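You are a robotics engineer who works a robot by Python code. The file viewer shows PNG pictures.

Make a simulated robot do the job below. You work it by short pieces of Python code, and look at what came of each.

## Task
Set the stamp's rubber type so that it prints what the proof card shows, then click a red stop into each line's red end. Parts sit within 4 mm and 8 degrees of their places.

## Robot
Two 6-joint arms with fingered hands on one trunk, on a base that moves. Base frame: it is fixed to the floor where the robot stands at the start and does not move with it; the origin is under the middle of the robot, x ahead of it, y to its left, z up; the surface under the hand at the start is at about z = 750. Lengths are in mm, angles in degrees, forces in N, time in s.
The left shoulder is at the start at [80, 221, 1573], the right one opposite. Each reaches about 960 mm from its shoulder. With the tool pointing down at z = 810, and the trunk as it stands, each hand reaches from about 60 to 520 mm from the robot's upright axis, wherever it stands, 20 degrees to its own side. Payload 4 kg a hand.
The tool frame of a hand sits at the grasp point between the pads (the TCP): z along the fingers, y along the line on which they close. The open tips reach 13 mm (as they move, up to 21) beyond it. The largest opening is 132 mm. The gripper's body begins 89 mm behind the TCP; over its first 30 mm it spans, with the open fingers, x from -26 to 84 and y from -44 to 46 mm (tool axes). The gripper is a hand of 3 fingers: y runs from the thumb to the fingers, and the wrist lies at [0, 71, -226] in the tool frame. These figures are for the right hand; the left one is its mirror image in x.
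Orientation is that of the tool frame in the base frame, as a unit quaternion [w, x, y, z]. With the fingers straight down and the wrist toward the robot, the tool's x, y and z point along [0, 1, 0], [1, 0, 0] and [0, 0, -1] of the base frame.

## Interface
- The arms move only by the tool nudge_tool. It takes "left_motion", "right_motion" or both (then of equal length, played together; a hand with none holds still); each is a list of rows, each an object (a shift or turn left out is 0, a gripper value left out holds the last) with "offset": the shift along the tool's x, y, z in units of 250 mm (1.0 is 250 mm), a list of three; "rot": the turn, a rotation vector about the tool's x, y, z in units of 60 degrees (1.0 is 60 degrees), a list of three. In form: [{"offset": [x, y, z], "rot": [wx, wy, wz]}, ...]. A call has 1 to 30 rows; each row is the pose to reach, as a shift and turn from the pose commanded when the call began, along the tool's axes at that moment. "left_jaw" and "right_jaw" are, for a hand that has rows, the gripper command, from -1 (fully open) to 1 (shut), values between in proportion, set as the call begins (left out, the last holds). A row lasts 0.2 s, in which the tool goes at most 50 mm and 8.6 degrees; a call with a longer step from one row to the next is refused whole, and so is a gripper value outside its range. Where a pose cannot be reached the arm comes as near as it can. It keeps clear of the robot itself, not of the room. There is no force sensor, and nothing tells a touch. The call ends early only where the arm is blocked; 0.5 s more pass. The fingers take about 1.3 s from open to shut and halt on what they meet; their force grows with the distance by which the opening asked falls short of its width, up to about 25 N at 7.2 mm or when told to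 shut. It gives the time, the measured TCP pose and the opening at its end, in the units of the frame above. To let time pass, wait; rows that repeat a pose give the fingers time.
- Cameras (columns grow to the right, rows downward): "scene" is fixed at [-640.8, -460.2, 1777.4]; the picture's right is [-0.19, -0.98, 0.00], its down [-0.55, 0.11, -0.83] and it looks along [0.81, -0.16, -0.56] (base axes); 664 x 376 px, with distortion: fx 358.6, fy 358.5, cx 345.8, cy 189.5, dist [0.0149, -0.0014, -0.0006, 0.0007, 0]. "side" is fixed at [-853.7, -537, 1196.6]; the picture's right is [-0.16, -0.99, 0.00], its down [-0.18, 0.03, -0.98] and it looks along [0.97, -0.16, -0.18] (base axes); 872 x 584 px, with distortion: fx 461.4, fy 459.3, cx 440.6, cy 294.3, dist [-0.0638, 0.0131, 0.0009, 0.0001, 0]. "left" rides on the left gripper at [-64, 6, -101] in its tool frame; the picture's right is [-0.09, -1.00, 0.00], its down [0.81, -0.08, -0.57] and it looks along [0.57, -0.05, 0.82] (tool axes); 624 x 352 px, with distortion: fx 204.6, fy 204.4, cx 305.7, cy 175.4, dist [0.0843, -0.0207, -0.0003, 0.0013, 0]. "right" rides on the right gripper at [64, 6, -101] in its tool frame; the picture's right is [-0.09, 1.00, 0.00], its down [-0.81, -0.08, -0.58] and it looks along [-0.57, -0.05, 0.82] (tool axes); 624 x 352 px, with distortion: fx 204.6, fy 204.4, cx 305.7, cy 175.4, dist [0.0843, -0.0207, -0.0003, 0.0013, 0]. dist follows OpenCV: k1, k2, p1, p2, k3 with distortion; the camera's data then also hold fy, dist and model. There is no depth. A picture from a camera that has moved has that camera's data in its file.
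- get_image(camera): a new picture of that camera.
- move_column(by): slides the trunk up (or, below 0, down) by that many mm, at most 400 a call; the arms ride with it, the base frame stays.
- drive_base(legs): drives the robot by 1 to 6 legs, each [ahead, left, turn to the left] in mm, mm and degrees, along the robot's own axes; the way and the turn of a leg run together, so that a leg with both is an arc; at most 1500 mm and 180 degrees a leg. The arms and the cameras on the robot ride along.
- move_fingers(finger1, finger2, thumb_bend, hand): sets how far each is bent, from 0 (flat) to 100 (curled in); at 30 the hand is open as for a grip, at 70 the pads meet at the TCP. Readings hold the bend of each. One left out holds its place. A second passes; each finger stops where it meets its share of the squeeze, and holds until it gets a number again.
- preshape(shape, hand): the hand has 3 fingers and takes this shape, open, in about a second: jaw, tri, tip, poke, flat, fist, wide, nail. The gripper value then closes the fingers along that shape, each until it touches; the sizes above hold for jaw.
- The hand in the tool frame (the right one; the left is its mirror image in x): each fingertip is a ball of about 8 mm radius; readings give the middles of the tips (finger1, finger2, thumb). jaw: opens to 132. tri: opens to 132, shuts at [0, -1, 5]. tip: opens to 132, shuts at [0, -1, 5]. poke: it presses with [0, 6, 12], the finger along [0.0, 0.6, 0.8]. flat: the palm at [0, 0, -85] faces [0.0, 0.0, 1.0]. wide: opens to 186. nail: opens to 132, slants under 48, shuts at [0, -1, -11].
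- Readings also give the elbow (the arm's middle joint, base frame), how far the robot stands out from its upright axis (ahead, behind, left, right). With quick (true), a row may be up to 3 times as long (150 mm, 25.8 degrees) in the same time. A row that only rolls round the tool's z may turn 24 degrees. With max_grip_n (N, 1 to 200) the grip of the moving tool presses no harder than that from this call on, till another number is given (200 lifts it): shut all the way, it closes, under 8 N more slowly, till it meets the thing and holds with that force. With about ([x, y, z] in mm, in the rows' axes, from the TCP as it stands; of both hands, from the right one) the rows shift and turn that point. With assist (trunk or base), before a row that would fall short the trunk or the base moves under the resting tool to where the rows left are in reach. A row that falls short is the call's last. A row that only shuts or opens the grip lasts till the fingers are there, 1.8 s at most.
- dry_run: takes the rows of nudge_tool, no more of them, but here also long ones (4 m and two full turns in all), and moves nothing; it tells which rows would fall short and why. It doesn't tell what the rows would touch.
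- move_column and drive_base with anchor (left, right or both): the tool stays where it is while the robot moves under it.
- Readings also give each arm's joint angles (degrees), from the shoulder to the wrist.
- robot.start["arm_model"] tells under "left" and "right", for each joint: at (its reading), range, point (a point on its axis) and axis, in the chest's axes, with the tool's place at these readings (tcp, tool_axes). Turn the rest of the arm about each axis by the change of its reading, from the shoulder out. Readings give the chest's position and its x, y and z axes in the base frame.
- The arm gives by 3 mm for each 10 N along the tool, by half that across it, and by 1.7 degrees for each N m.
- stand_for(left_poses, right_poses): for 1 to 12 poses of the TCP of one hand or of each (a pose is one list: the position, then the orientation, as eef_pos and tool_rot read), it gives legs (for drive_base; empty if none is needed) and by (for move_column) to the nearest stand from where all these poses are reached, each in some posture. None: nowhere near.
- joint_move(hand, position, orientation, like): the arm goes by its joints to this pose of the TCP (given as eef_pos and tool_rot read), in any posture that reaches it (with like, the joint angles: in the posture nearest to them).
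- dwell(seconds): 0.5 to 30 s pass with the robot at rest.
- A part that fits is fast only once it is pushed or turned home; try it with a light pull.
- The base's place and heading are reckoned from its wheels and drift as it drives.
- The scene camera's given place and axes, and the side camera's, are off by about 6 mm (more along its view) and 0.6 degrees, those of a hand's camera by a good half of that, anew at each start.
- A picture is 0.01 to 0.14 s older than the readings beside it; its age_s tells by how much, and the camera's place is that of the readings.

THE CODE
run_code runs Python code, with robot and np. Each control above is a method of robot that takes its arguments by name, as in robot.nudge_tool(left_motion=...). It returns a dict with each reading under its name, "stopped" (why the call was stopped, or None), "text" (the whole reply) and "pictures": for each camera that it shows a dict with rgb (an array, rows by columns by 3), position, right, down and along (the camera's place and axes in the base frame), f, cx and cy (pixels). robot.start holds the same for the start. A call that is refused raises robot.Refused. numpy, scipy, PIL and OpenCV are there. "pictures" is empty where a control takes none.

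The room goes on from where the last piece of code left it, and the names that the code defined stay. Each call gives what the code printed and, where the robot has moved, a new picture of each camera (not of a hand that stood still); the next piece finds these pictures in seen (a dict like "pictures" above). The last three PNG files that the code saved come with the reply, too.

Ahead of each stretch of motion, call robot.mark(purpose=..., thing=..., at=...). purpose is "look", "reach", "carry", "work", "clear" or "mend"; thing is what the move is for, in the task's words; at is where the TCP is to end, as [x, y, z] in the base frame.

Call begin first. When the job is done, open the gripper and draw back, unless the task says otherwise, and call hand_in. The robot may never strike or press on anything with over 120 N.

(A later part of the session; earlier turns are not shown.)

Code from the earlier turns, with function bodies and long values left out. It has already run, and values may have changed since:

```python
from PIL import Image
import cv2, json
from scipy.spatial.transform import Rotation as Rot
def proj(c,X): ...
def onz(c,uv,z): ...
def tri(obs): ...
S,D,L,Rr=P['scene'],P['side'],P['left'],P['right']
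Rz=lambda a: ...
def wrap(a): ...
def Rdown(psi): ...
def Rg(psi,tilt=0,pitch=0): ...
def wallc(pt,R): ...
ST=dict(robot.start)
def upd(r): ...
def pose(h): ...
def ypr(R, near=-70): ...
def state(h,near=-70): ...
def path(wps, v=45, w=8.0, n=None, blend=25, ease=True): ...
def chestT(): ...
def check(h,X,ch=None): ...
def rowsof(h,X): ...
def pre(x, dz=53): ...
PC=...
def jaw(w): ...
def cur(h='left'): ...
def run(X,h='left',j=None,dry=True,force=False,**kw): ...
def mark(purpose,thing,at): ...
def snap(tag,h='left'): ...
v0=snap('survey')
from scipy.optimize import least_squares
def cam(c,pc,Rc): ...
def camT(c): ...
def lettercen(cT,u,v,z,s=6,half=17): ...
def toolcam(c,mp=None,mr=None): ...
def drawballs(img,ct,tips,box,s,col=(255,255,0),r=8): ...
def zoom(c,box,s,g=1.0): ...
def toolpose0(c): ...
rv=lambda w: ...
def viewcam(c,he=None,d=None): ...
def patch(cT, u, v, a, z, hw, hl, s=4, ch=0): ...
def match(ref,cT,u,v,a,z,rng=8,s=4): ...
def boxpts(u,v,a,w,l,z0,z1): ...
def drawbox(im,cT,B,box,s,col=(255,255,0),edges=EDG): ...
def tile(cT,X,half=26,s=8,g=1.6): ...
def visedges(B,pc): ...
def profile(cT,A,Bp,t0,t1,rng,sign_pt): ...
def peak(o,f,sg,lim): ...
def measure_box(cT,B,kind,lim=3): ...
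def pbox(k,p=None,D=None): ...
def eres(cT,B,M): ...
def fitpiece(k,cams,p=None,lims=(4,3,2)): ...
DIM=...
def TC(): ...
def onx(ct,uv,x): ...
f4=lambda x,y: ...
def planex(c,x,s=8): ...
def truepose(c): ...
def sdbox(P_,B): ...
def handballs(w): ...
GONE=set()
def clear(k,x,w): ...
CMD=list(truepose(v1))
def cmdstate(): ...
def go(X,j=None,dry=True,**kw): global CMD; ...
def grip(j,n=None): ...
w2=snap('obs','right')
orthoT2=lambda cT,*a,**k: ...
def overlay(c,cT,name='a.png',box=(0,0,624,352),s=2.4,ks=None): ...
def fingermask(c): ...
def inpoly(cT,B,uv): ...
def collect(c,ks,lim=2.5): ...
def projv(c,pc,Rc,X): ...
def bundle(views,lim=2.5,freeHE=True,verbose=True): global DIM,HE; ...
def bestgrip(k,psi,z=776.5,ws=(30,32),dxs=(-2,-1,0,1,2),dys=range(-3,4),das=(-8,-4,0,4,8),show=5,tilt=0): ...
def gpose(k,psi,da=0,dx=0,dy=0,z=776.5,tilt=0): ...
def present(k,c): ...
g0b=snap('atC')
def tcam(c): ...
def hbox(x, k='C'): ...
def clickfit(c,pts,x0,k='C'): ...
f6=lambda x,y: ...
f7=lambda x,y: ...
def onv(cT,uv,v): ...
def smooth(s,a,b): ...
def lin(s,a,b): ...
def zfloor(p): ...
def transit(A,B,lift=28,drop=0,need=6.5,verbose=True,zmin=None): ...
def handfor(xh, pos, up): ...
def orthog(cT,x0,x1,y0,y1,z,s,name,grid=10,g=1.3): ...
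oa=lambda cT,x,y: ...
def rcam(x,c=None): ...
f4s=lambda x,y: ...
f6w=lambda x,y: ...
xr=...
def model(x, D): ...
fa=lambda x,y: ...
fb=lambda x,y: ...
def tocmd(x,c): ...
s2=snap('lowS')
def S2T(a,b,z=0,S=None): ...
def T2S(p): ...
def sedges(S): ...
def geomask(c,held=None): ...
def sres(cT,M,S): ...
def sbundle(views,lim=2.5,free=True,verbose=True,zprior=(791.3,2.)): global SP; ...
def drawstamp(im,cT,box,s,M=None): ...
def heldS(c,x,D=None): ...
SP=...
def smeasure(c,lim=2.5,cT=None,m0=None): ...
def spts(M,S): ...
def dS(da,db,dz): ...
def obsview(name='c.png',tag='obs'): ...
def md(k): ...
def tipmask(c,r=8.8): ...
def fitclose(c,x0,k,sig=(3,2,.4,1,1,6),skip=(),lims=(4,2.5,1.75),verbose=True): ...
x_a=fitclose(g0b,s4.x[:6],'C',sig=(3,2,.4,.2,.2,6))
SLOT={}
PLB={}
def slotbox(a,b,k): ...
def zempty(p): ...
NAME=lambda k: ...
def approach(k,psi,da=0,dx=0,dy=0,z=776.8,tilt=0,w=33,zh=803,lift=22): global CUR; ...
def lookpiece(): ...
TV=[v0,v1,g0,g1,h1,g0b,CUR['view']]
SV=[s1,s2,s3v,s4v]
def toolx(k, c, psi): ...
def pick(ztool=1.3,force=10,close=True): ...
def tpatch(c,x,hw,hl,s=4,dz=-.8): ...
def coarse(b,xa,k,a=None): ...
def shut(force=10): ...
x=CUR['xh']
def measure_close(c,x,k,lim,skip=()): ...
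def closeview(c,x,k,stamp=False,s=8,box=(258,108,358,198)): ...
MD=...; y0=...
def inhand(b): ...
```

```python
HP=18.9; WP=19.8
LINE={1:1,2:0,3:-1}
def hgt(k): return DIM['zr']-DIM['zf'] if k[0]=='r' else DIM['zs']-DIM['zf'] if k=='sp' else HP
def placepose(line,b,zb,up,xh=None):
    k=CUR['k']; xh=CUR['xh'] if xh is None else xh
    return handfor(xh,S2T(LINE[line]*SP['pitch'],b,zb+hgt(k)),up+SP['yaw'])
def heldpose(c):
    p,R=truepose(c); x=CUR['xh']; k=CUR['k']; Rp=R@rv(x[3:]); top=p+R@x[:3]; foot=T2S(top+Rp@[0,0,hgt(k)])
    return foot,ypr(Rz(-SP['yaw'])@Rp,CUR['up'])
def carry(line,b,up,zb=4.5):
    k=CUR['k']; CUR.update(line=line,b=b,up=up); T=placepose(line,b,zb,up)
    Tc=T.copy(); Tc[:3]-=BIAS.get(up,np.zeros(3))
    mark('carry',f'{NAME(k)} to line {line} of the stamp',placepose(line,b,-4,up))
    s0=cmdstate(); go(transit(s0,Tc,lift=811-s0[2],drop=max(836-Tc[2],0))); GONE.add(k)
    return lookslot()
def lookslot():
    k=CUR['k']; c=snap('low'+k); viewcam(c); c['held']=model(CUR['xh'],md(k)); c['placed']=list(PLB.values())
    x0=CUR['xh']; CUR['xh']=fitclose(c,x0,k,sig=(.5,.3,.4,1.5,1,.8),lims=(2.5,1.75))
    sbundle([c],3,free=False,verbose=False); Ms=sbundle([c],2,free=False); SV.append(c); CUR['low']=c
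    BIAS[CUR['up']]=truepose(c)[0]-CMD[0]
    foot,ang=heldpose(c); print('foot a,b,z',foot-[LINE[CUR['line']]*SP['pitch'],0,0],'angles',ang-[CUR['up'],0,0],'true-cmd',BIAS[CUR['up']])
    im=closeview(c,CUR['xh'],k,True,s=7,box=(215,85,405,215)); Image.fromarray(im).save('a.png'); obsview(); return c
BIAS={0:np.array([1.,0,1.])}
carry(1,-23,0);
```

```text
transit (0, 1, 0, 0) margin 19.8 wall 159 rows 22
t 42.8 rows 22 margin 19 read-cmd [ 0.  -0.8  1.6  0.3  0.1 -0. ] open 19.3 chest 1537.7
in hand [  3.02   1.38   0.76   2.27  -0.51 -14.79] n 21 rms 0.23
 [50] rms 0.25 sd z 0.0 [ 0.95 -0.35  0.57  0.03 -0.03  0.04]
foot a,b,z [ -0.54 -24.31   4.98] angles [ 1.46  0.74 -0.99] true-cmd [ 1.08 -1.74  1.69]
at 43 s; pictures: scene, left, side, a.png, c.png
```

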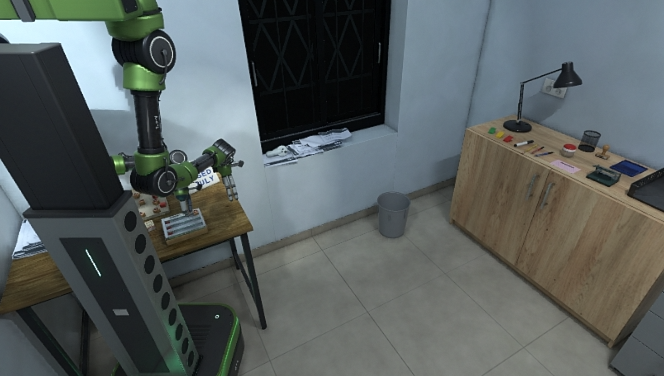

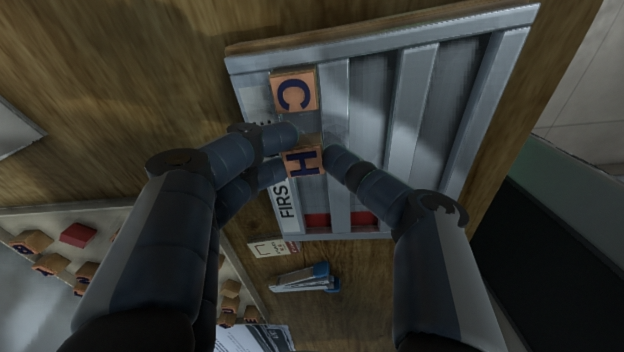

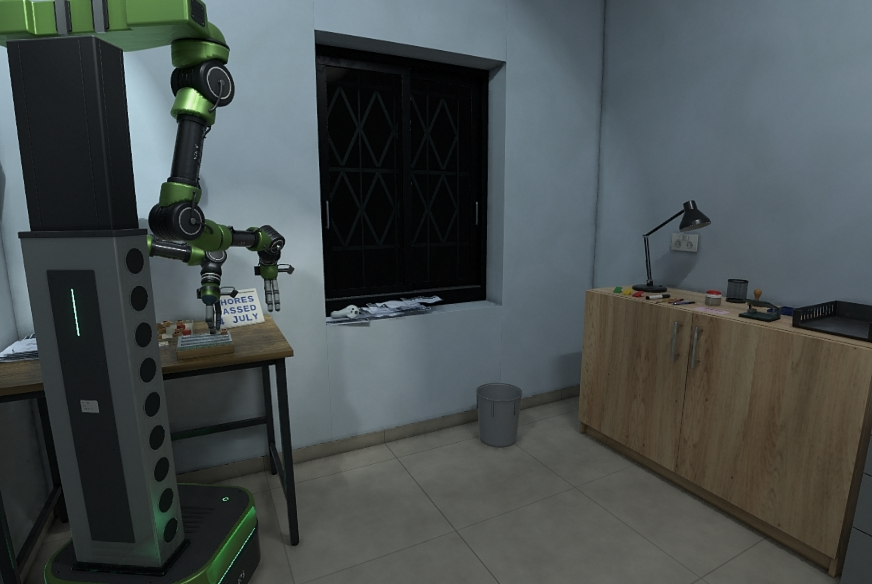

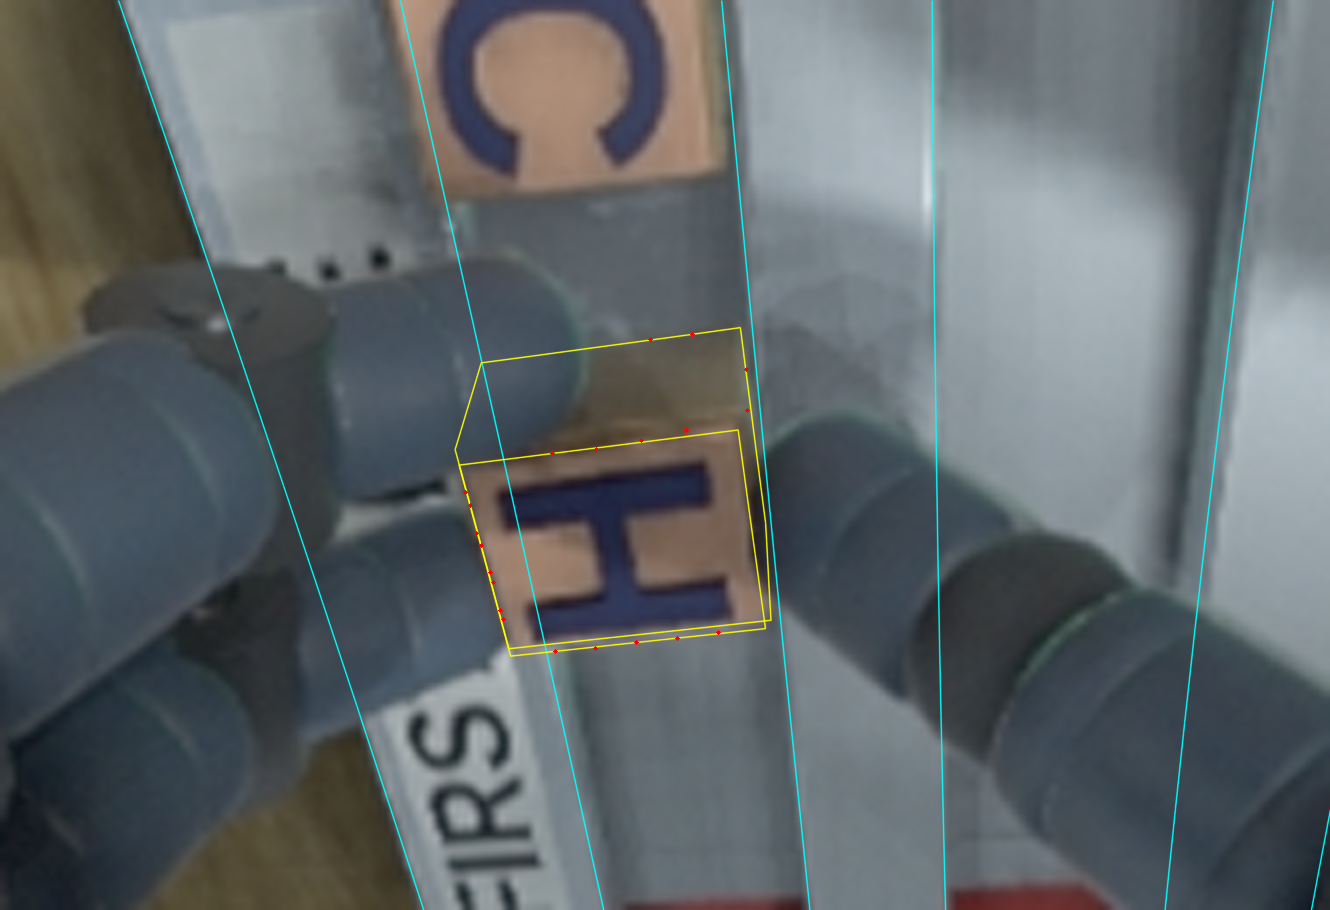

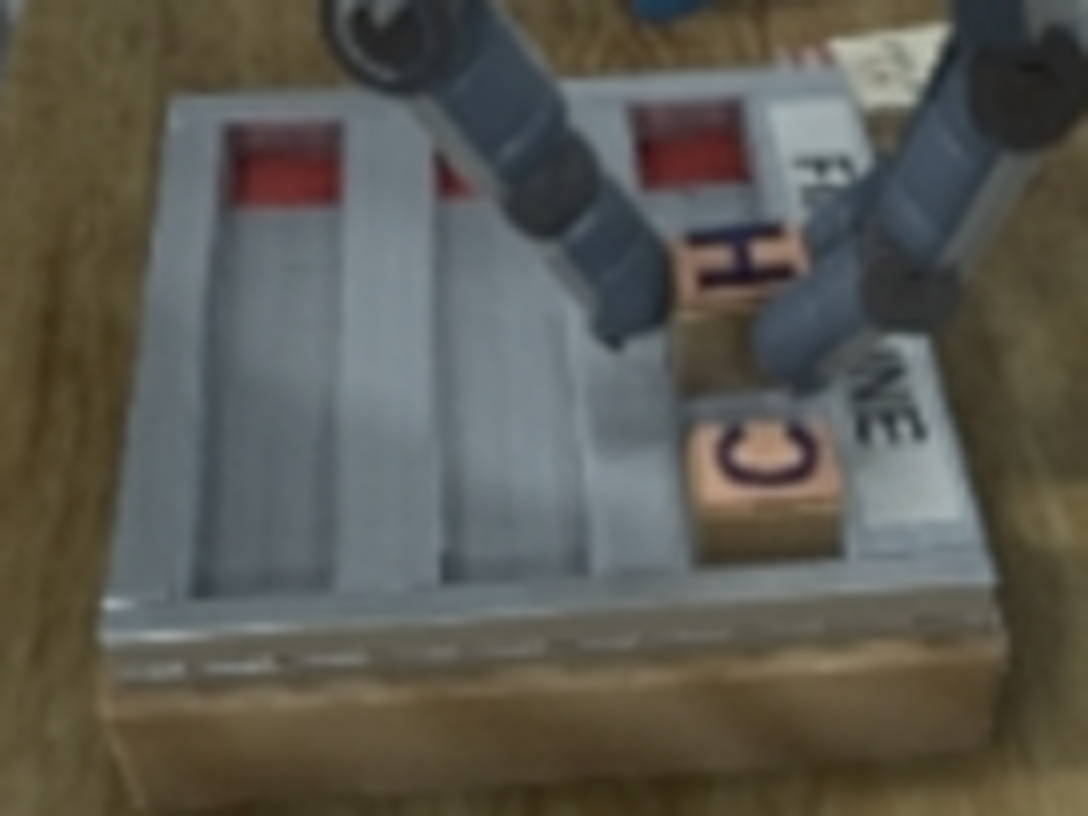

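```python
def insert(b_in,b_end,e=4.5,wopen=31,release=True):
    k=CUR['k']; c=CUR['low']; ln,up=CUR['line'],CUR['up']; f,_=heldpose(c)
    P_=lambda b,z:tocmd(placepose(ln,b,z,up),c)
    X=[P_(b_in,min(f[2]-1,3)),P_(b_in,0),P_(b_in,-e*.75)]; n=int(np.ceil(abs(b_end-b_in)/4.5)); 
    X+=[P_(b_in+(b_end-b_in)*t,-e) for t in (np.sin(np.linspace(0,1,n+2)[1:]*np.pi/2) if n else [1])]
    go(np.array(X))
    a=snap('in'+k); viewcam(a); a['held']=c['held']; a['placed']=c['placed']; sbundle([a],2.5,free=False,verbose=False)
    x0=CUR['xh'].copy(); x=fitclose(a,x0,k,sig=(1,1,1,3,3,2),lims=(2.5,1.75),skip=('bot',)); CUR['xh']=x
    foot,ang=heldpose(a); foot=foot-[LINE[ln]*SP['pitch'],0,0]; print('slip',(x-x0).round(1),'foot',foot,'angles',ang-[up,0,0])
    ok=abs(foot[0])<1.6 and foot[2]<-e+1.8 and np.abs(ang-[up,0,0]).max()<5; CUR['in']=a; CUR['bfinal']=foot[1]
    ims=[closeview(a,x,k,True,s=5,box=(240,70,380,210))]
    if ok and release: ims.append(letgo(wopen))
    else: print('NOT RELEASED')
    Image.fromarray(np.hstack(ims)).save('a.png'); obsview()
def letgo(wopen):
    k=CUR['k']; ln,up=CUR['line'],CUR['up']
    mark('clear',NAME(k),cmdstate()+[0,0,22,0,0,0]); grip(jaw(wopen)); r=snap('rel'+k); viewcam(r); r['held']=CUR['in']['held']; r['placed']=CUR['in']['placed']; sbundle([r],2.5,free=False,verbose=False)
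    p,R=truepose(r); top=S2T(LINE[ln]*SP['pitch'],CUR['bfinal'],hgt(k)-SP['dep']); x0=np.r_[R.T@(top-p),np.degrees(Rot.from_matrix(R.T@Rdown(up+SP['yaw'])).as_rotvec())]
    x=fitclose(r,x0,k,sig=(2,1.5,.5,1,1,3),skip=('bot',),lims=(3,2)); q=T2S(p+R@x[:3]); print('set at a,b,top',q-[LINE[ln]*SP['pitch'],0,0],'turn',(x0[5]-x[5]).round(1))
    SLOT[k]=(q[0],q[1]); PLB[k]=slotbox(q[0],q[1],k); CUR['rel']=r
    return closeview(r,x,k,True,s=5,box=(240,70,380,210))
insert(-23.5,-23.5,wopen=33)
```

```text
t 44.0 rows 4 margin 21 read-cmd [ 1.4 -1.3  1.4 -0.   0.2 -0. ] open 19.6 chest 1537.7
in hand [  2.98   1.3    0.7    2.29  -0.7  -15.8 ] n 18 rms 0.12
slip [-0.  -0.1 -0.1  0.  -0.2 -1. ] foot [  0.14 -23.56  -3.72] angles [ 0.76 -0.09  0.08]
t 45.1 open 32.6 [[-12.1, 22.9, 4.6], [12.1, 23.8, 4.8], [0.0, -24.9, 4.8]] [61.0, 60.0, 60.0]
in hand [  3.46   0.59   3.78   2.03  -0.56 -14.54] n 22 rms 0.2
set at a,b,top [ -0.18 -22.63  11.95] turn -0.4
at 45 s; pictures: scene, left, side, a.png, c.png
```

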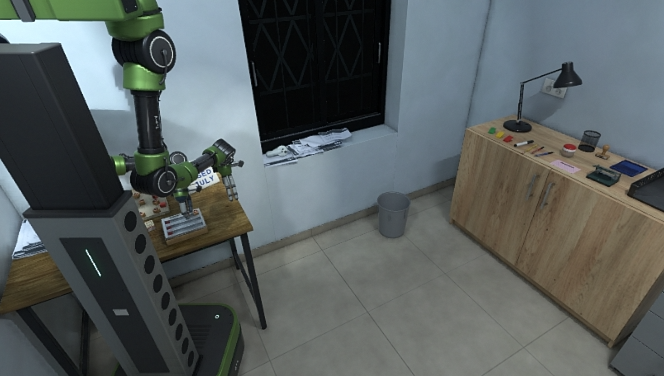

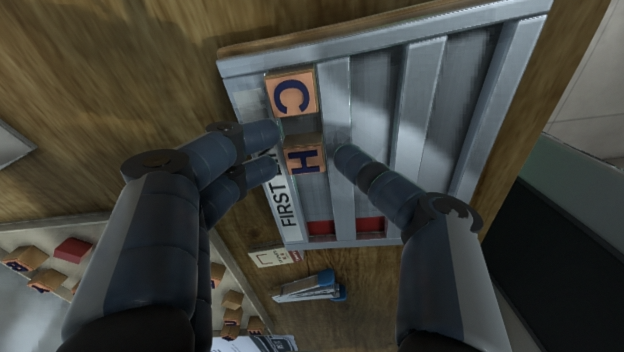

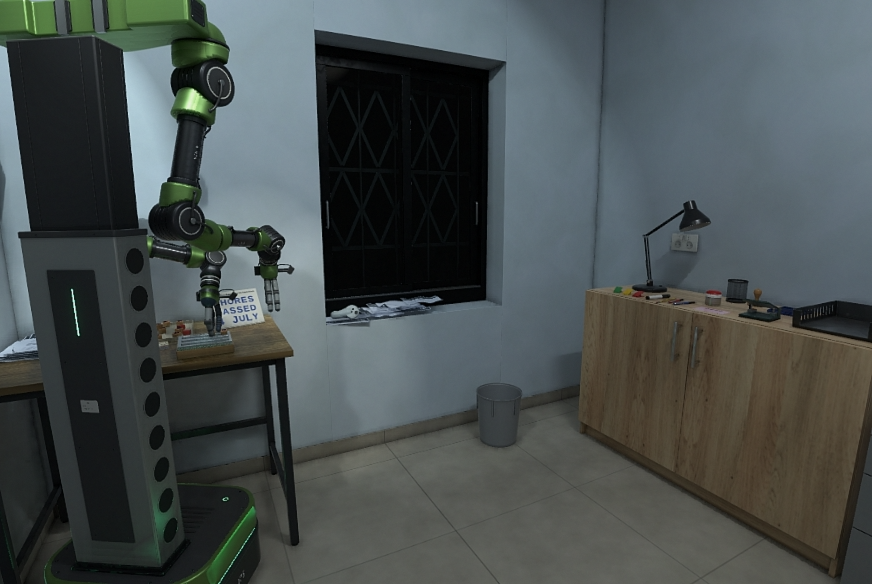

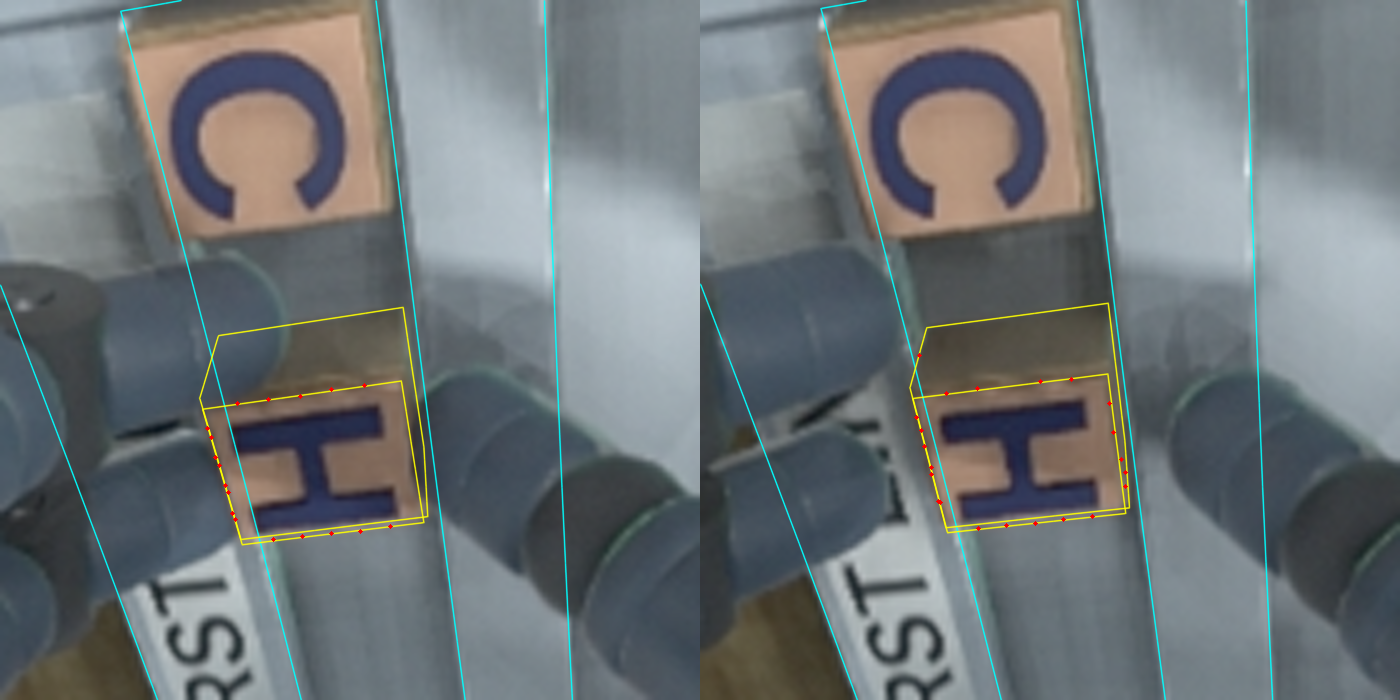

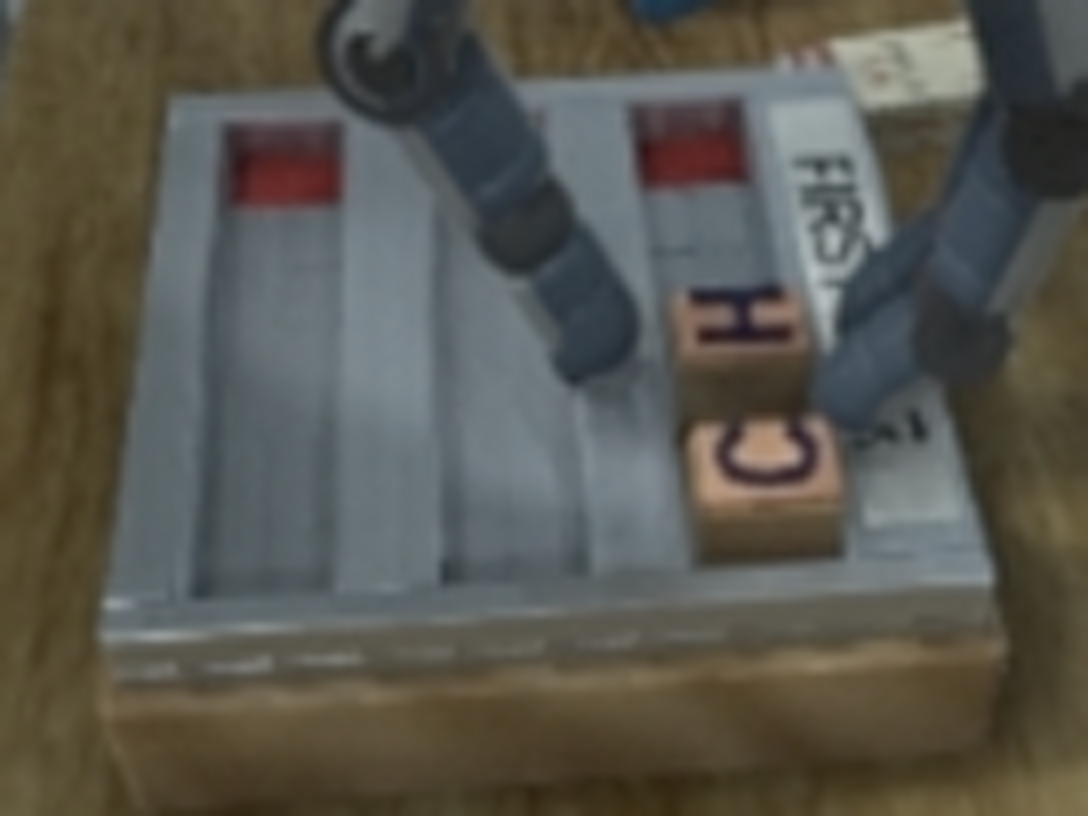

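```python
cRr=rcam(xr,w2); Dt=camT(D); Dt['position']=Dt['position']+[0,14,0]
print('card TL',tri([(cRr,(18.5,343.5)),(Dt,(206,293.5))]))
print('card BL side',onz(Dt,[(100+690/6,270+362/6),(100+990/6,270+308/6)],752),'stand',onz(viewcam(v0),[(217,213)],755), 'left cam',onz(viewcam(s2),[(71,182)],755))
def pinch(k,psi,up):
    sg=1 if up==0 else -1
    return dict(da=16*sg,dx=6.1*sg,dy=-0.0)
def options(k,w=31,z=776.1):
    u,v,a=PC[k]; out=[]
    for up,psi in ((0,a),(-180,a+180)):
        psi=-50+wrap(psi+50)
        for sg,nm in ((1,'f1'),(-1,'f2')):
            G=gpose(k,psi,16*sg,6.1*sg,0,z); m=check('left',[G])[0][0]
            out.append(f"{'*' if (sg==1)==(up==0) else ' '}up{up} {nm} psi {G[3]:.0f} m {m:.0f} wall {wallc(G[:3],Rg(*G[3:])):.0f} {clear(k,G,w)}")
    print(k,' | '.join(out))
g=set(GONE)
for k in ('O','R','E2','E1','S3','S2','S1','P','A','D','4','sp','J','U','L','Y','r1','r2','r3'):
    options(k,z=776.1 if k[0] not in 'rs' else 773.2)
    if k in('O','R'): GONE.add(k)
GONE.clear(); GONE.update(g)
Image.fromarray(np.uint8(255*(np.clip(patch(viewcam(TV[-1]),*PC['S1'],776,13,14,11,None),0,255)/255)**(1/1.6))).save('a.png')
```

```text
card TL (array([1006.53, -227.55,  882.98]), [array([ 0.1, -0.2]), array([-0., -0.])])
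card BL side [[ 913.98 -247.    752.  ]
 [ 980.49 -439.37  752.  ]] stand [[1017.68 -227.32  755.  ]] left cam [[ 924.9 -256.6  755. ]]
O *up0 f1 psi 142 m 8 wall 153 ('r3', 9.8) |  up0 f2 psi 110 m 47 wall 119 ('7', 12.5) |  up-180 f1 psi -38 m 12 wall 89 ('r2', 4.0) | *up-180 f2 psi -70 m 13 wall 131 ('rimR', 3.8)
R *up0 f1 psi 83 m 40 wall 19 ('F', -0.8) |  up0 f2 psi 51 m 28 wall -5 ('L', -5.4) |  up-180 f1 psi -97 m 30 wall 49 ('S1', -6.6) | *up-180 f2 psi -129 m 42 wall 96 ('S1', 3.3)
E2 *up0 f1 psi 129 m 43 wall 173 ('rimL', -1.9) |  up0 f2 psi 97 m 35 wall 145 ('rimL', -1.9) |  up-180 f1 psi -51 m 15 wall 131 ('rimL', -0.5) | *up-180 f2 psi -83 m 28 wall 178 ('rimL', -0.7)
E1 *up0 f1 psi -168 m 33 wall 287 ('rimN', -1.3) |  up0 f2 psi -200 m 33 wall 251 ('rimN', -1.9) |  up-180 f1 psi 12 m 8 wall 166 ('rimN', 0.1) | *up-180 f2 psi -20 m 8 wall 170 ('U', -5.0)
S3 *up0 f1 psi -137 m 44 wall 60 ('rimF', -0.4) |  up0 f2 psi -169 m 17 wall 63 ('rimF', -0.6) |  up-180 f1 psi 43 m 17 wall -39 ('rimF', -1.8) | *up-180 f2 psi 11 m 5 wall -62 ('rimF', -1.9)
S2 *up0 f1 psi 52 m 19 wall -36 ('rimF', -1.9) |  up0 f2 psi 20 m -3 wall -66 ('rimF', -1.9) |  up-180 f1 psi -128 m 36 wall 44 ('L', -6.1) | *up-180 f2 psi -160 m 45 wall 67 ('rimF', -1.2)
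S1 *up0 f1 psi 84 m 38 wall 15 ('L', 5.4) |  up0 f2 psi 52 m 24 wall -8 ('L', 2.0) |  up-180 f1 psi -96 m 22 wall 44 ('Y', 6.2) | *up-180 f2 psi -128 m 37 wall 92 ('L', 7.8)
P *up0 f1 psi 74 m 40 wall 93 ('r1', -2.0) |  up0 f2 psi 42 m 24 wall 61 ('r1', 1.1) |  up-180 f1 psi -106 m 29 wall 133 ('7', -9.0) | *up-180 f2 psi -138 m 47 wall 177 ('r1', 1.6)
A *up0 f1 psi -112 m 22 wall 249 ('rimN', 2.0) |  up0 f2 psi -144 m 38 wall 289 ('rimN', -0.9) |  up-180 f1 psi 68 m 46 wall 202 ('rimN', 3.5) | *up-180 f2 psi 36 m 27 wall 164 ('rimN', 2.8)
D *up0 f1 psi 136 m 16 wall 221 ('rimN', -1.8) |  up0 f2 psi 104 m 46 wall 190 ('A', 6.7) |  up-180 f1 psi -44 m 8 wall 167 ('r3', 2.3) | *up-180 f2 psi -76 m 9 wall 212 ('r3', 6.2)
4 *up0 f1 psi 25 m 13 wall 96 ('J', -7.3) |  up0 f2 psi -7 m 7 wall 88 ('r1', -0.2) |  up-180 f1 psi -155 m 49 wall 223 ('r1', 5.4) | *up-180 f2 psi -187 m 25 wall 190 ('U', 0.9)
sp *up0 f1 psi -30 m 7 wall 159 ('rimN', 2.1) |  up0 f2 psi -62 m 10 wall 196 ('rimN', 3.0) |  up-180 f1 psi -210 m -4 wall 234 ('rimN', -4.6) | *up-180 f2 psi -242 m 40 wall 198 ('U', -6.0)
J *up0 f1 psi 103 m 48 wall 112 ('4', 6.6) |  up0 f2 psi 71 m 29 wall 98 ('4', 3.7) |  up-180 f1 psi -77 m 21 wall 113 ('r1', 3.2) | *up-180 f2 psi -109 m 37 wall 164 ('4', -1.2)
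U *up0 f1 psi 9 m 8 wall 138 ('rimN', 10.9) |  up0 f2 psi -23 m 7 wall 144 ('4', 4.2) |  up-180 f1 psi -171 m 39 wall 258 ('sp', 3.5) | *up-180 f2 psi -203 m 19 wall 221 ('E1', -5.7)
L *up0 f1 psi -201 m -2 wall 23 ('rimF', -1.1) |  up0 f2 psi -233 m 40 wall -14 ('S2', -5.7) |  up-180 f1 psi -21 m -99 wall -65 ('rimF', -1.9) | *up-180 f2 psi -53 m -99 wall -34 ('rimF', -1.9)
Y *up0 f1 psi 115 m 35 wall -14 ('S1', -6.3) |  up0 f2 psi 83 m 22 wall -35 ('rimF', -1.9) |  up-180 f1 psi -65 m -99 wall -33 ('rimF', -0.8) | *up-180 f2 psi -97 m 5 wall 18 ('B', -1.1)
r1 *up0 f1 psi -23 m 9 wall 44 ('F', 2.8) |  up0 f2 psi -55 m 12 wall 76 ('P', -9.4) |  up-180 f1 psi -203 m -1 wall 130 ('4', -4.7) | *up-180 f2 psi -235 m 54 wall 93 ('J', -1.0)
r2 *up0 f1 psi -213 m 7 wall 97 ('rimR', 10.1) |  up0 f2 psi -245 m 45 wall 62 ('rimR', 8.6) |  up-180 f1 psi -33 m -99 wall 26 ('rimR', 7.5) | *up-180 f2 psi -65 m 4 wall 64 ('rimR', -2.3)
r3 *up0 f1 psi 95 m 54 wall 163 ('D', -7.0) |  up0 f2 psi 63 m 47 wall 150 ('rimR', -1.8) |  up-180 f1 psi -85 m 15 wall 176 ('rimR', -1.2) | *up-180 f2 psi -117 m 24 wall 226 ('rimR', -4.8)
at 45 s; pictures: a.png
```

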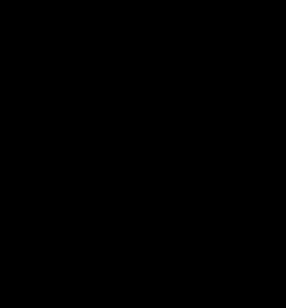

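```python
approach('O',PC['O'][2]-180,da=16,dx=6.1,w=33)
if CUR['ok']: pick()
```

```text
transit (0, 1, 0, 0) margin 5.0 wall 89 rows 9
t 47.5 rows 9 margin 5 read-cmd [-0.3 -1.3  2.   0.2  0.   0.3] open 32.5 chest 1537.7
O moved [ 0.   0.5 -0.1] n 16 rms 0.44 true-cmd [ 0.3 -0.6  1.1] d [ 0.25  1.1  -0.53  0.17 -0.03  0.09]
clearance ('r2', 3.6)
t 48.8 rows 4 margin 6 read-cmd [ 0.7 -0.4  1.6 -0.1  0.   0.1] open 32.5 chest 1537.7
in hand [-6.76 -1.76  1.75  0.01 -0.01 16.28] n 29 rms 0.32
t 50.3 open 15.3 [[-12.1, 20.3, 4.9], [12.7, 8.0, 6.3], [0.8, -18.5, 4.1]] [63.0, 70.0, 64.0]
coarse 0.99 [-6.72  1.17  1.75  0.01 -0.01 19.28]
in hand [-6.39  1.17  2.71  3.33  0.99 16.78] n 29 rms 0.31
at 50 s; pictures: scene, left, side, a.png
```

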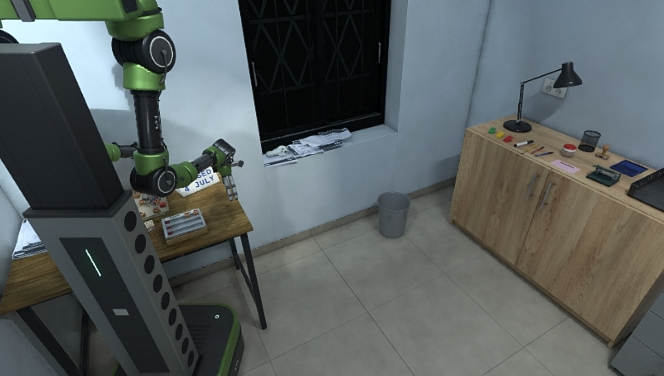

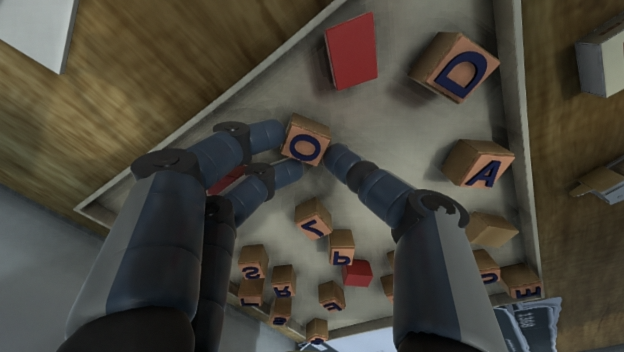

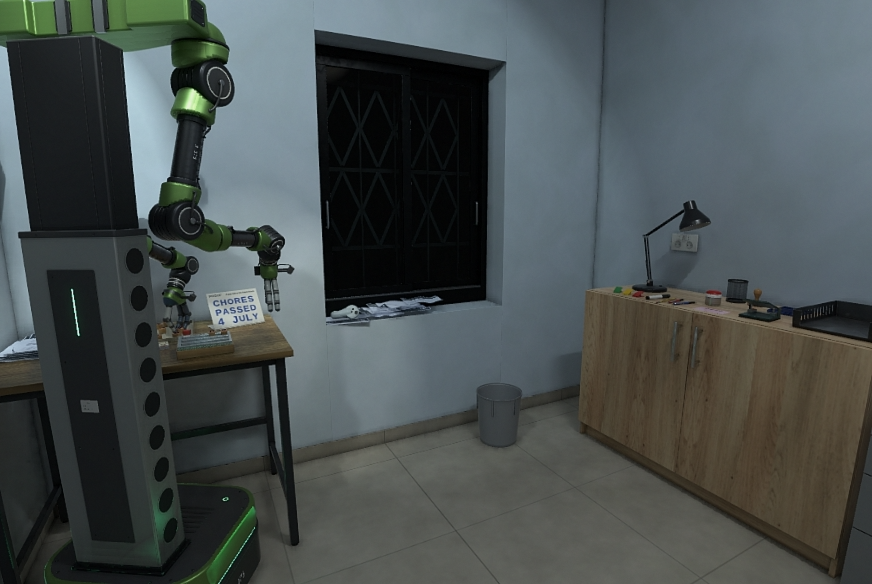

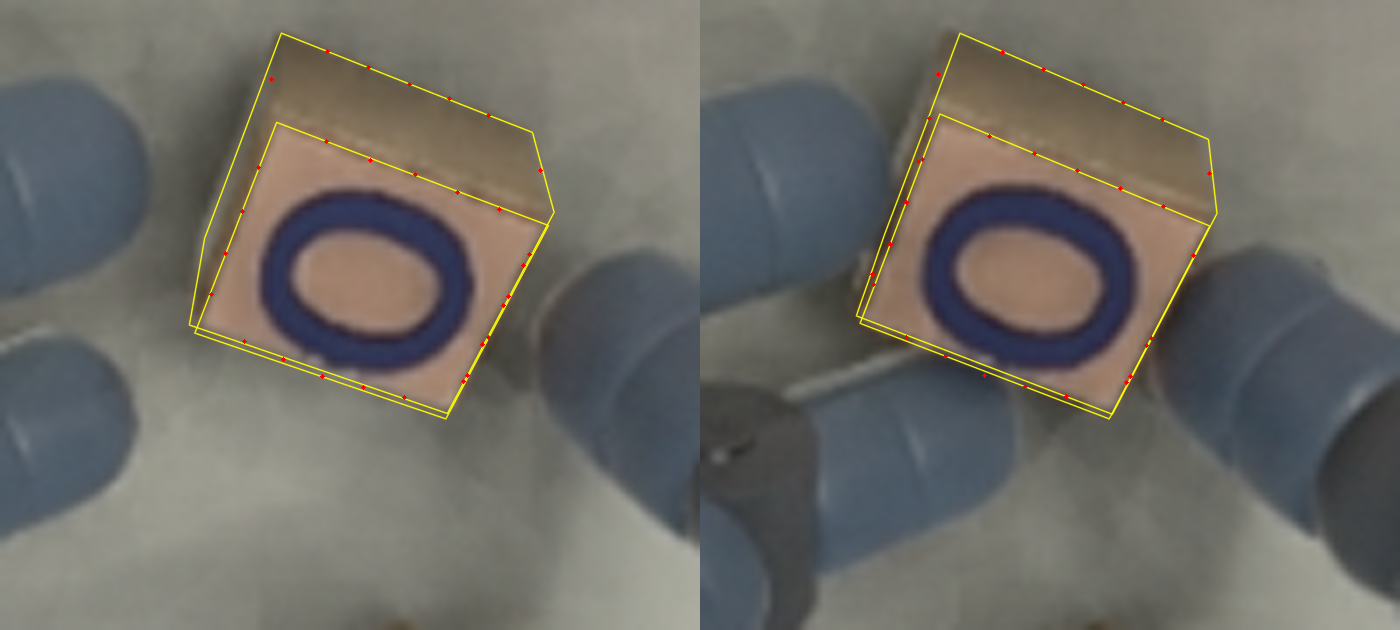

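```python
def measure_close(c,x,k,lim,skip=()):
    ct=tcam(c); D=md(k); Pm=model(x,D); cen=proj(ct,Pm[[1,2,4,5,6,7]].mean(0)); ctop=proj(ct,Pm[8:].mean(0)); mk=tipmask(c,8.3); M=[]; pad=D[3]>0
    vis={frozenset(e[:2]):e[2] for e in visedges(Pm[:8],ct['position'])}
    E=[(1,2,'sil'),(1,5,'sil'),(2,6,'sil')]
    if pad: E+=[(8,9,'pad'),(9,10,'pad'),(10,11,'pad'),(11,8,'pad')]+[(i,j,'sil') for i,j in((4,5),(6,7)) if vis.get(frozenset((i,j)))=='sil']
    else: E+=[(5,6,'top'),(4,7,'sil')]+[(i,j,'sil' if vis.get(frozenset((i,j)))=='sil' else 'top') for i,j in((4,5),(6,7))]
    for i,j,ty in E:
        if 'bot' in skip and max(i,j)<4: continue
        n_=int(np.clip(np.linalg.norm(np.diff(proj(ct,Pm[[i,j]]),axis=0))/(4 if abs(i-j)==4 else 7),1,5))
        for q in range(n_):
            t0,t1=.1+.8*q/n_,.1+.8*(q+1)/n_; uv=proj(ct,Pm[i]+(Pm[j]-Pm[i])*np.linspace(t0,t1,5)[:,None])
            if mk[np.int32(uv[:,1]+.5),np.int32(uv[:,0]+.5)].any(): continue
            pq=profile(ct,Pm[i],Pm[j],t0,t1,lim+2.5,cen if ty=='sil' else ctop)
            if pq is None: continue
            o,pr,n,t,Ln=pq; sm=pr.sum(1).mean()+15; wt=1.
            if ty=='sil': xx,g=peak(o,(pr[:,0]-pr[:,1 if k[0]=='r' else 2])/sm,-1,lim); thr=.011
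            elif ty=='pad': xx,g=peak(o,(pr[:,0]-pr[:,1])/sm+(.12*pr[:,0]/sm if {i,j}!={8,11} else 0),-1,lim); thr=.008; wt=.7
            else: xx,g=peak(o,pr[:,0]/pr[:,0].mean(),-1,lim); thr=.03
            if xx is None or g<thr: continue
            M.append((i,j,t,n,proj(ct,Pm[i]+(Pm[j]-Pm[i])*t)+xx*n,ty,wt))
    return M
def closeview(c,x,k,stamp=False,s=8,box=(258,103,358,193)):
    box=np.array(box); im=zoom(c,box,s,1.5)
    if stamp: drawstamp(im,viewcam(c),box,s)
    if x is not None:
        Pm=model(x,md(k)); drawbox(im,tcam(c),Pm,box,s,edges=[(1,2),(1,5),(2,6),(4,5),(6,7),(8,9),(9,10),(10,11),(11,8)])
    for m in c.get('M',[]): cv2.circle(im,tuple(np.int32((m[4]+.5-box[:2])*s)),2,(255,0,0),-1)
    return im
print('free-standing check:'); fitclose(CUR['at'],CUR['xa'],'O',sig=(.8,.4,.6,4,2,1.),lims=(3,2))
def inhand(b):
    k=CUR['k']; x0=coarse(b,CUR['xa'],k,CUR['at']); CUR['xh']=fitclose(b,x0,k,sig=(.8,.4,.4,2.5,1.2,1.2),lims=(3.5,2.5,1.75)); CUR['gv']=b; return closeview(b,CUR['xh'],k,s=7)
Image.fromarray(inhand(CUR['gv'])).save('b.png')
carry(1,SLOT['H'][1]+WP+3.5,0);
```

```text
free-standing check:
in hand [-6.56 -1.78  2.17 -0.34 -0.29 15.83] n 31 rms 0.24
coarse 0.99 [-6.72  1.17  1.75  0.01 -0.01 19.28]
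in hand [-6.83  1.14  1.68 -0.82  0.57 16.91] n 29 rms 0.25
transit (0, 1, 0, 0) margin 3.0 wall 90 rows 13
t 53.5 rows 13 margin 3 read-cmd [ 0.3 -1.3  0.2 -0.   0.2  0. ] open 11.3 chest 1538.3
in hand [-6.86  2.28  1.81  0.06  0.33 17.75] n 20 rms 0.33
 [40] rms 0.36 sd z 0.0 [-0.65 -0.52  1.3  -0.01  0.01  0.01]
foot a,b,z [-0.06  0.72  4.98] angles [-0.84 -0.29  0.86] true-cmd [ 0.21 -1.91  2.33]
at 54 s; pictures: scene, left, side, b.png, a.png, c.png
```

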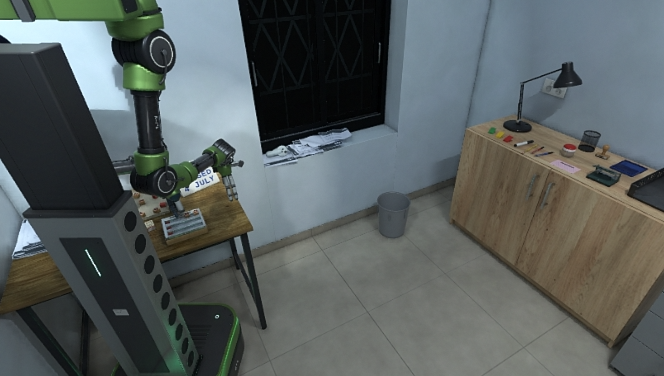

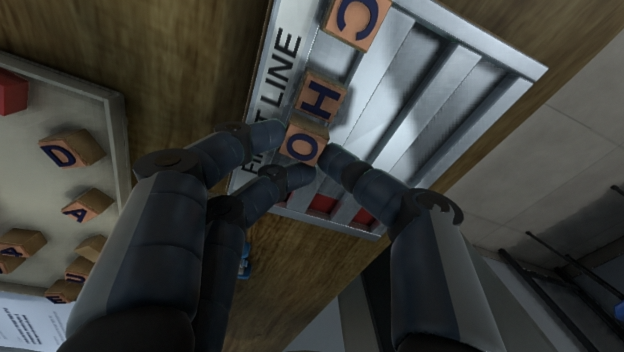

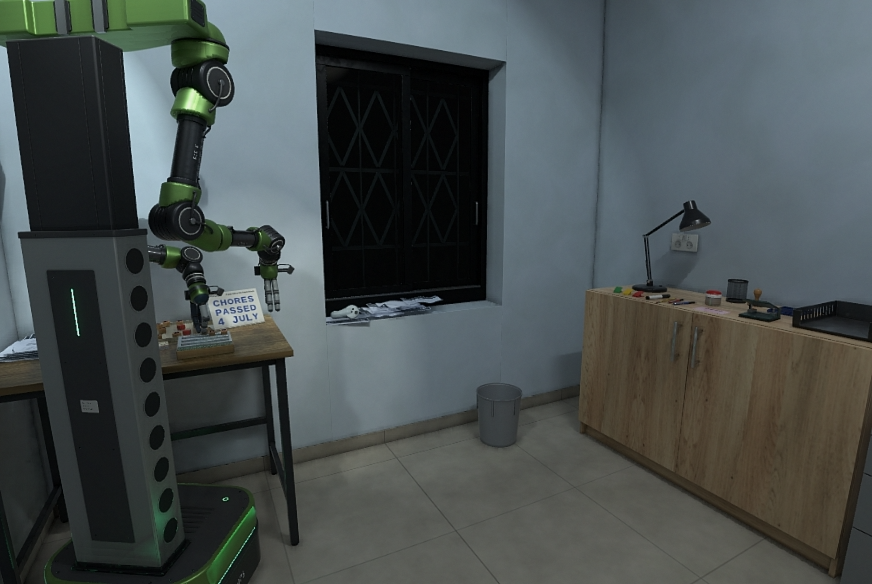

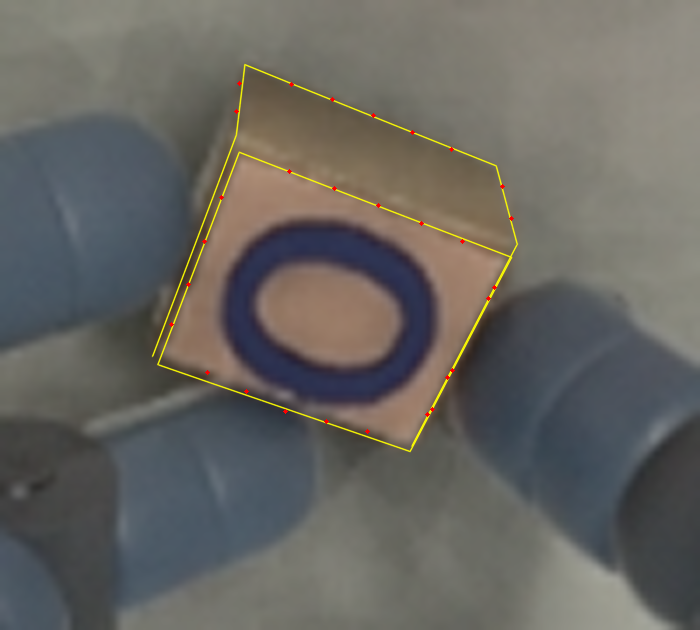

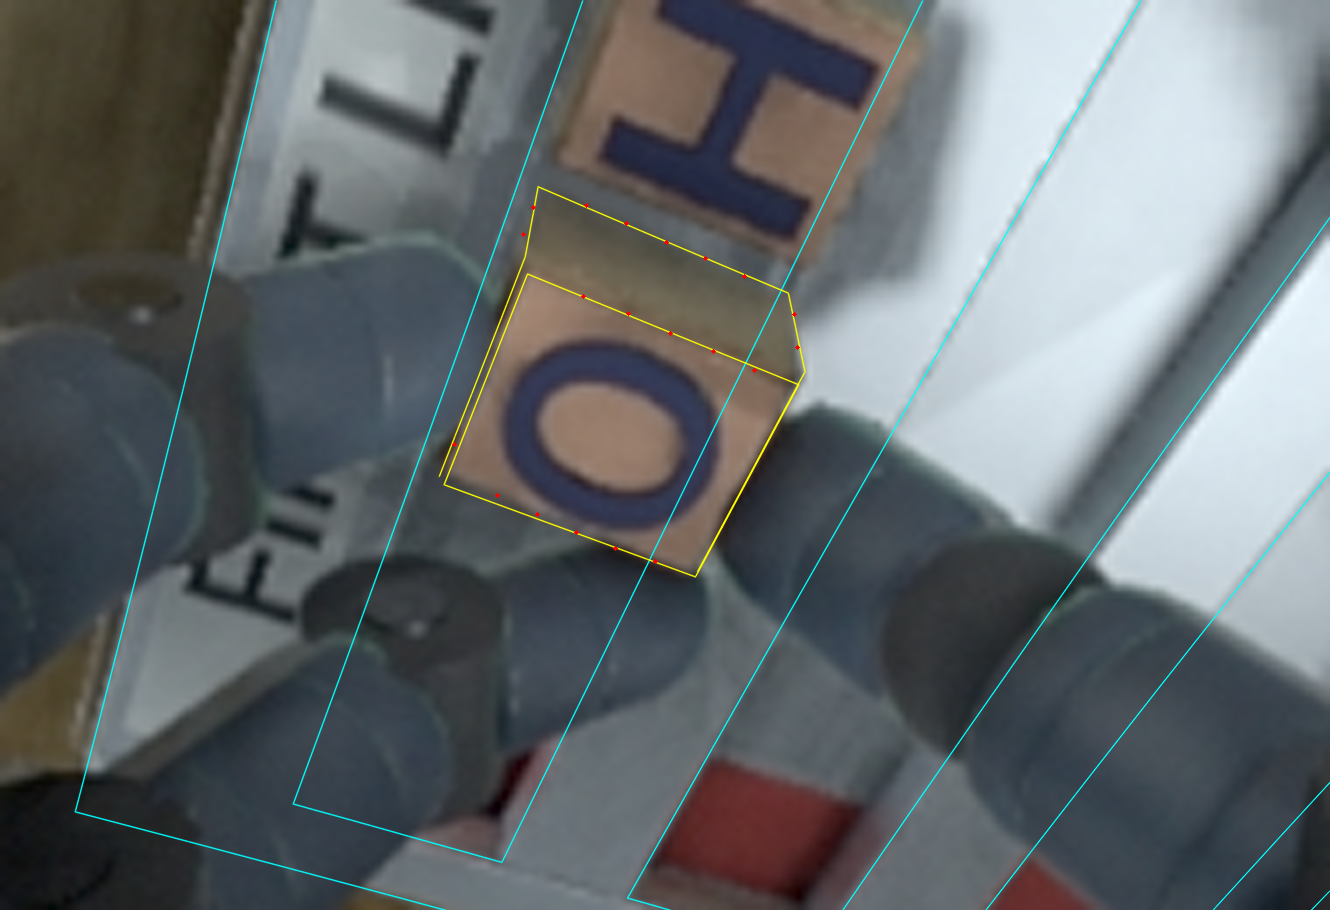

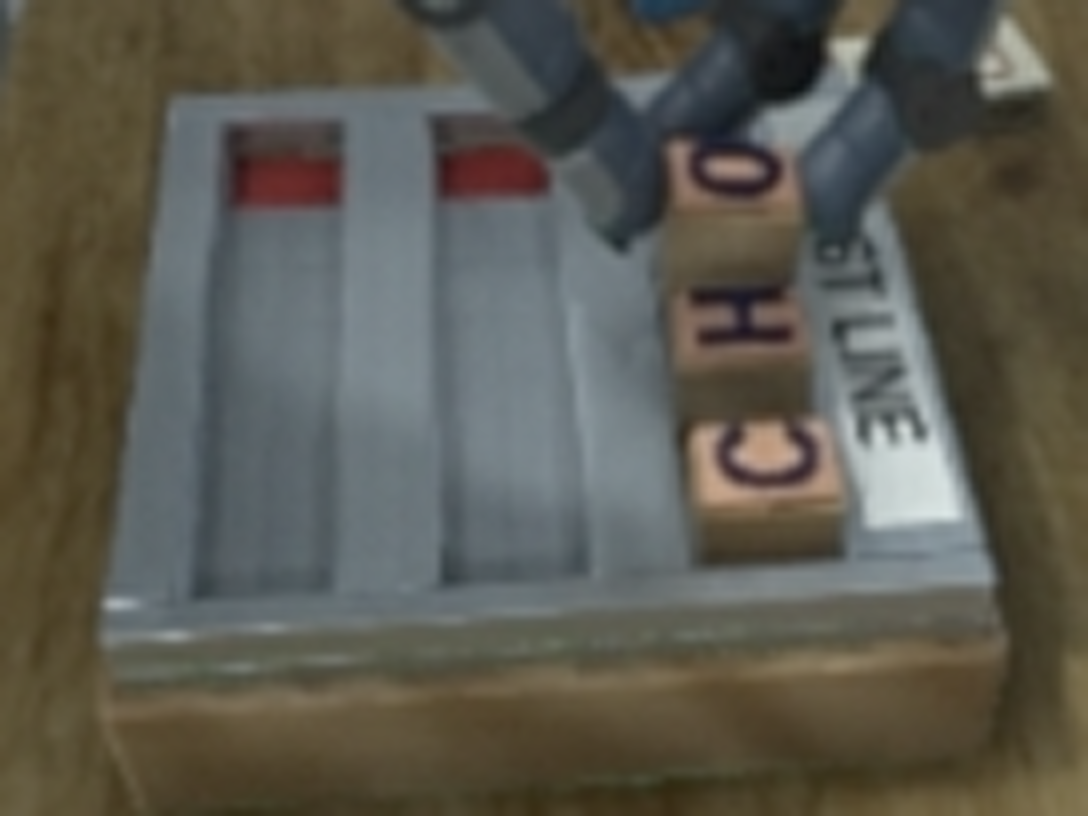

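```python
c=CUR['low']; print(c['tips'],c['bend'])
sbundle(SV,2.5,zprior=(791,3)); Ms=sbundle(SV,2,zprior=(791,3))
for v_ in SV: print(v_['tag'],v_['d'])
box=np.array([200,0,570,270]); im=zoom(c,box,4,1.2); drawstamp(im,viewcam(c),box,4,Ms[-1]); Image.fromarray(im).save('a.png')
print(heldpose(c))
```

```text
[[-11.8  18.7   4.8]
 [ 11.8   0.2   4.1]
 [  0.  -15.2   2.8]] [63.0, 73.0, 65.0]
{'u': 657.23, 'v': -223.04, 'yaw': 0.82, 'z': 789.9, 'pitch': 42.09, 'cw': 25.68, 'cl': 142.02, 'aF': 77.81, 'aN': -66.01, 'bR': -78.18, 'bL': 81.15, 'dep': 6.7} [46, 44, 46, 49, 50, 40] rms 0.22 sd z 0.84 [-0.51  0.08  0.94 -0.01  0.01 -0.01]
{'u': 657.16, 'v': -222.84, 'yaw': 0.84, 'z': 789.69, 'pitch': 42.17, 'cw': 25.72, 'cl': 142.19, 'aF': 77.95, 'aN': -66.12, 'bR': -78.33, 'bL': 81.24, 'dep': 6.71} [47, 45, 46, 49, 50, 39] rms 0.2 sd z 0.84 [-0.45  0.1   0.95  0.01  0.   -0.03]
hovS [-0.5  -0.19  0.17 -0.03  0.06  0.01]
lowS [ 0.07 -0.41 -0.84 -0.05  0.02 -0.01]
inS [-0.03  0.2  -0.62 -0.05  0.02 -0.  ]
relS [ 0.07  0.34  0.16  0.02  0.02 -0.  ]
lowH [ 0.84 -0.04  0.23  0.01 -0.01  0.03]
lowO [-0.45  0.1   0.95  0.01  0.   -0.03]
(array([42.28,  0.18,  6.21]), array([-0.85, -0.27,  0.86]))
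at 54 s; pictures: a.png
```

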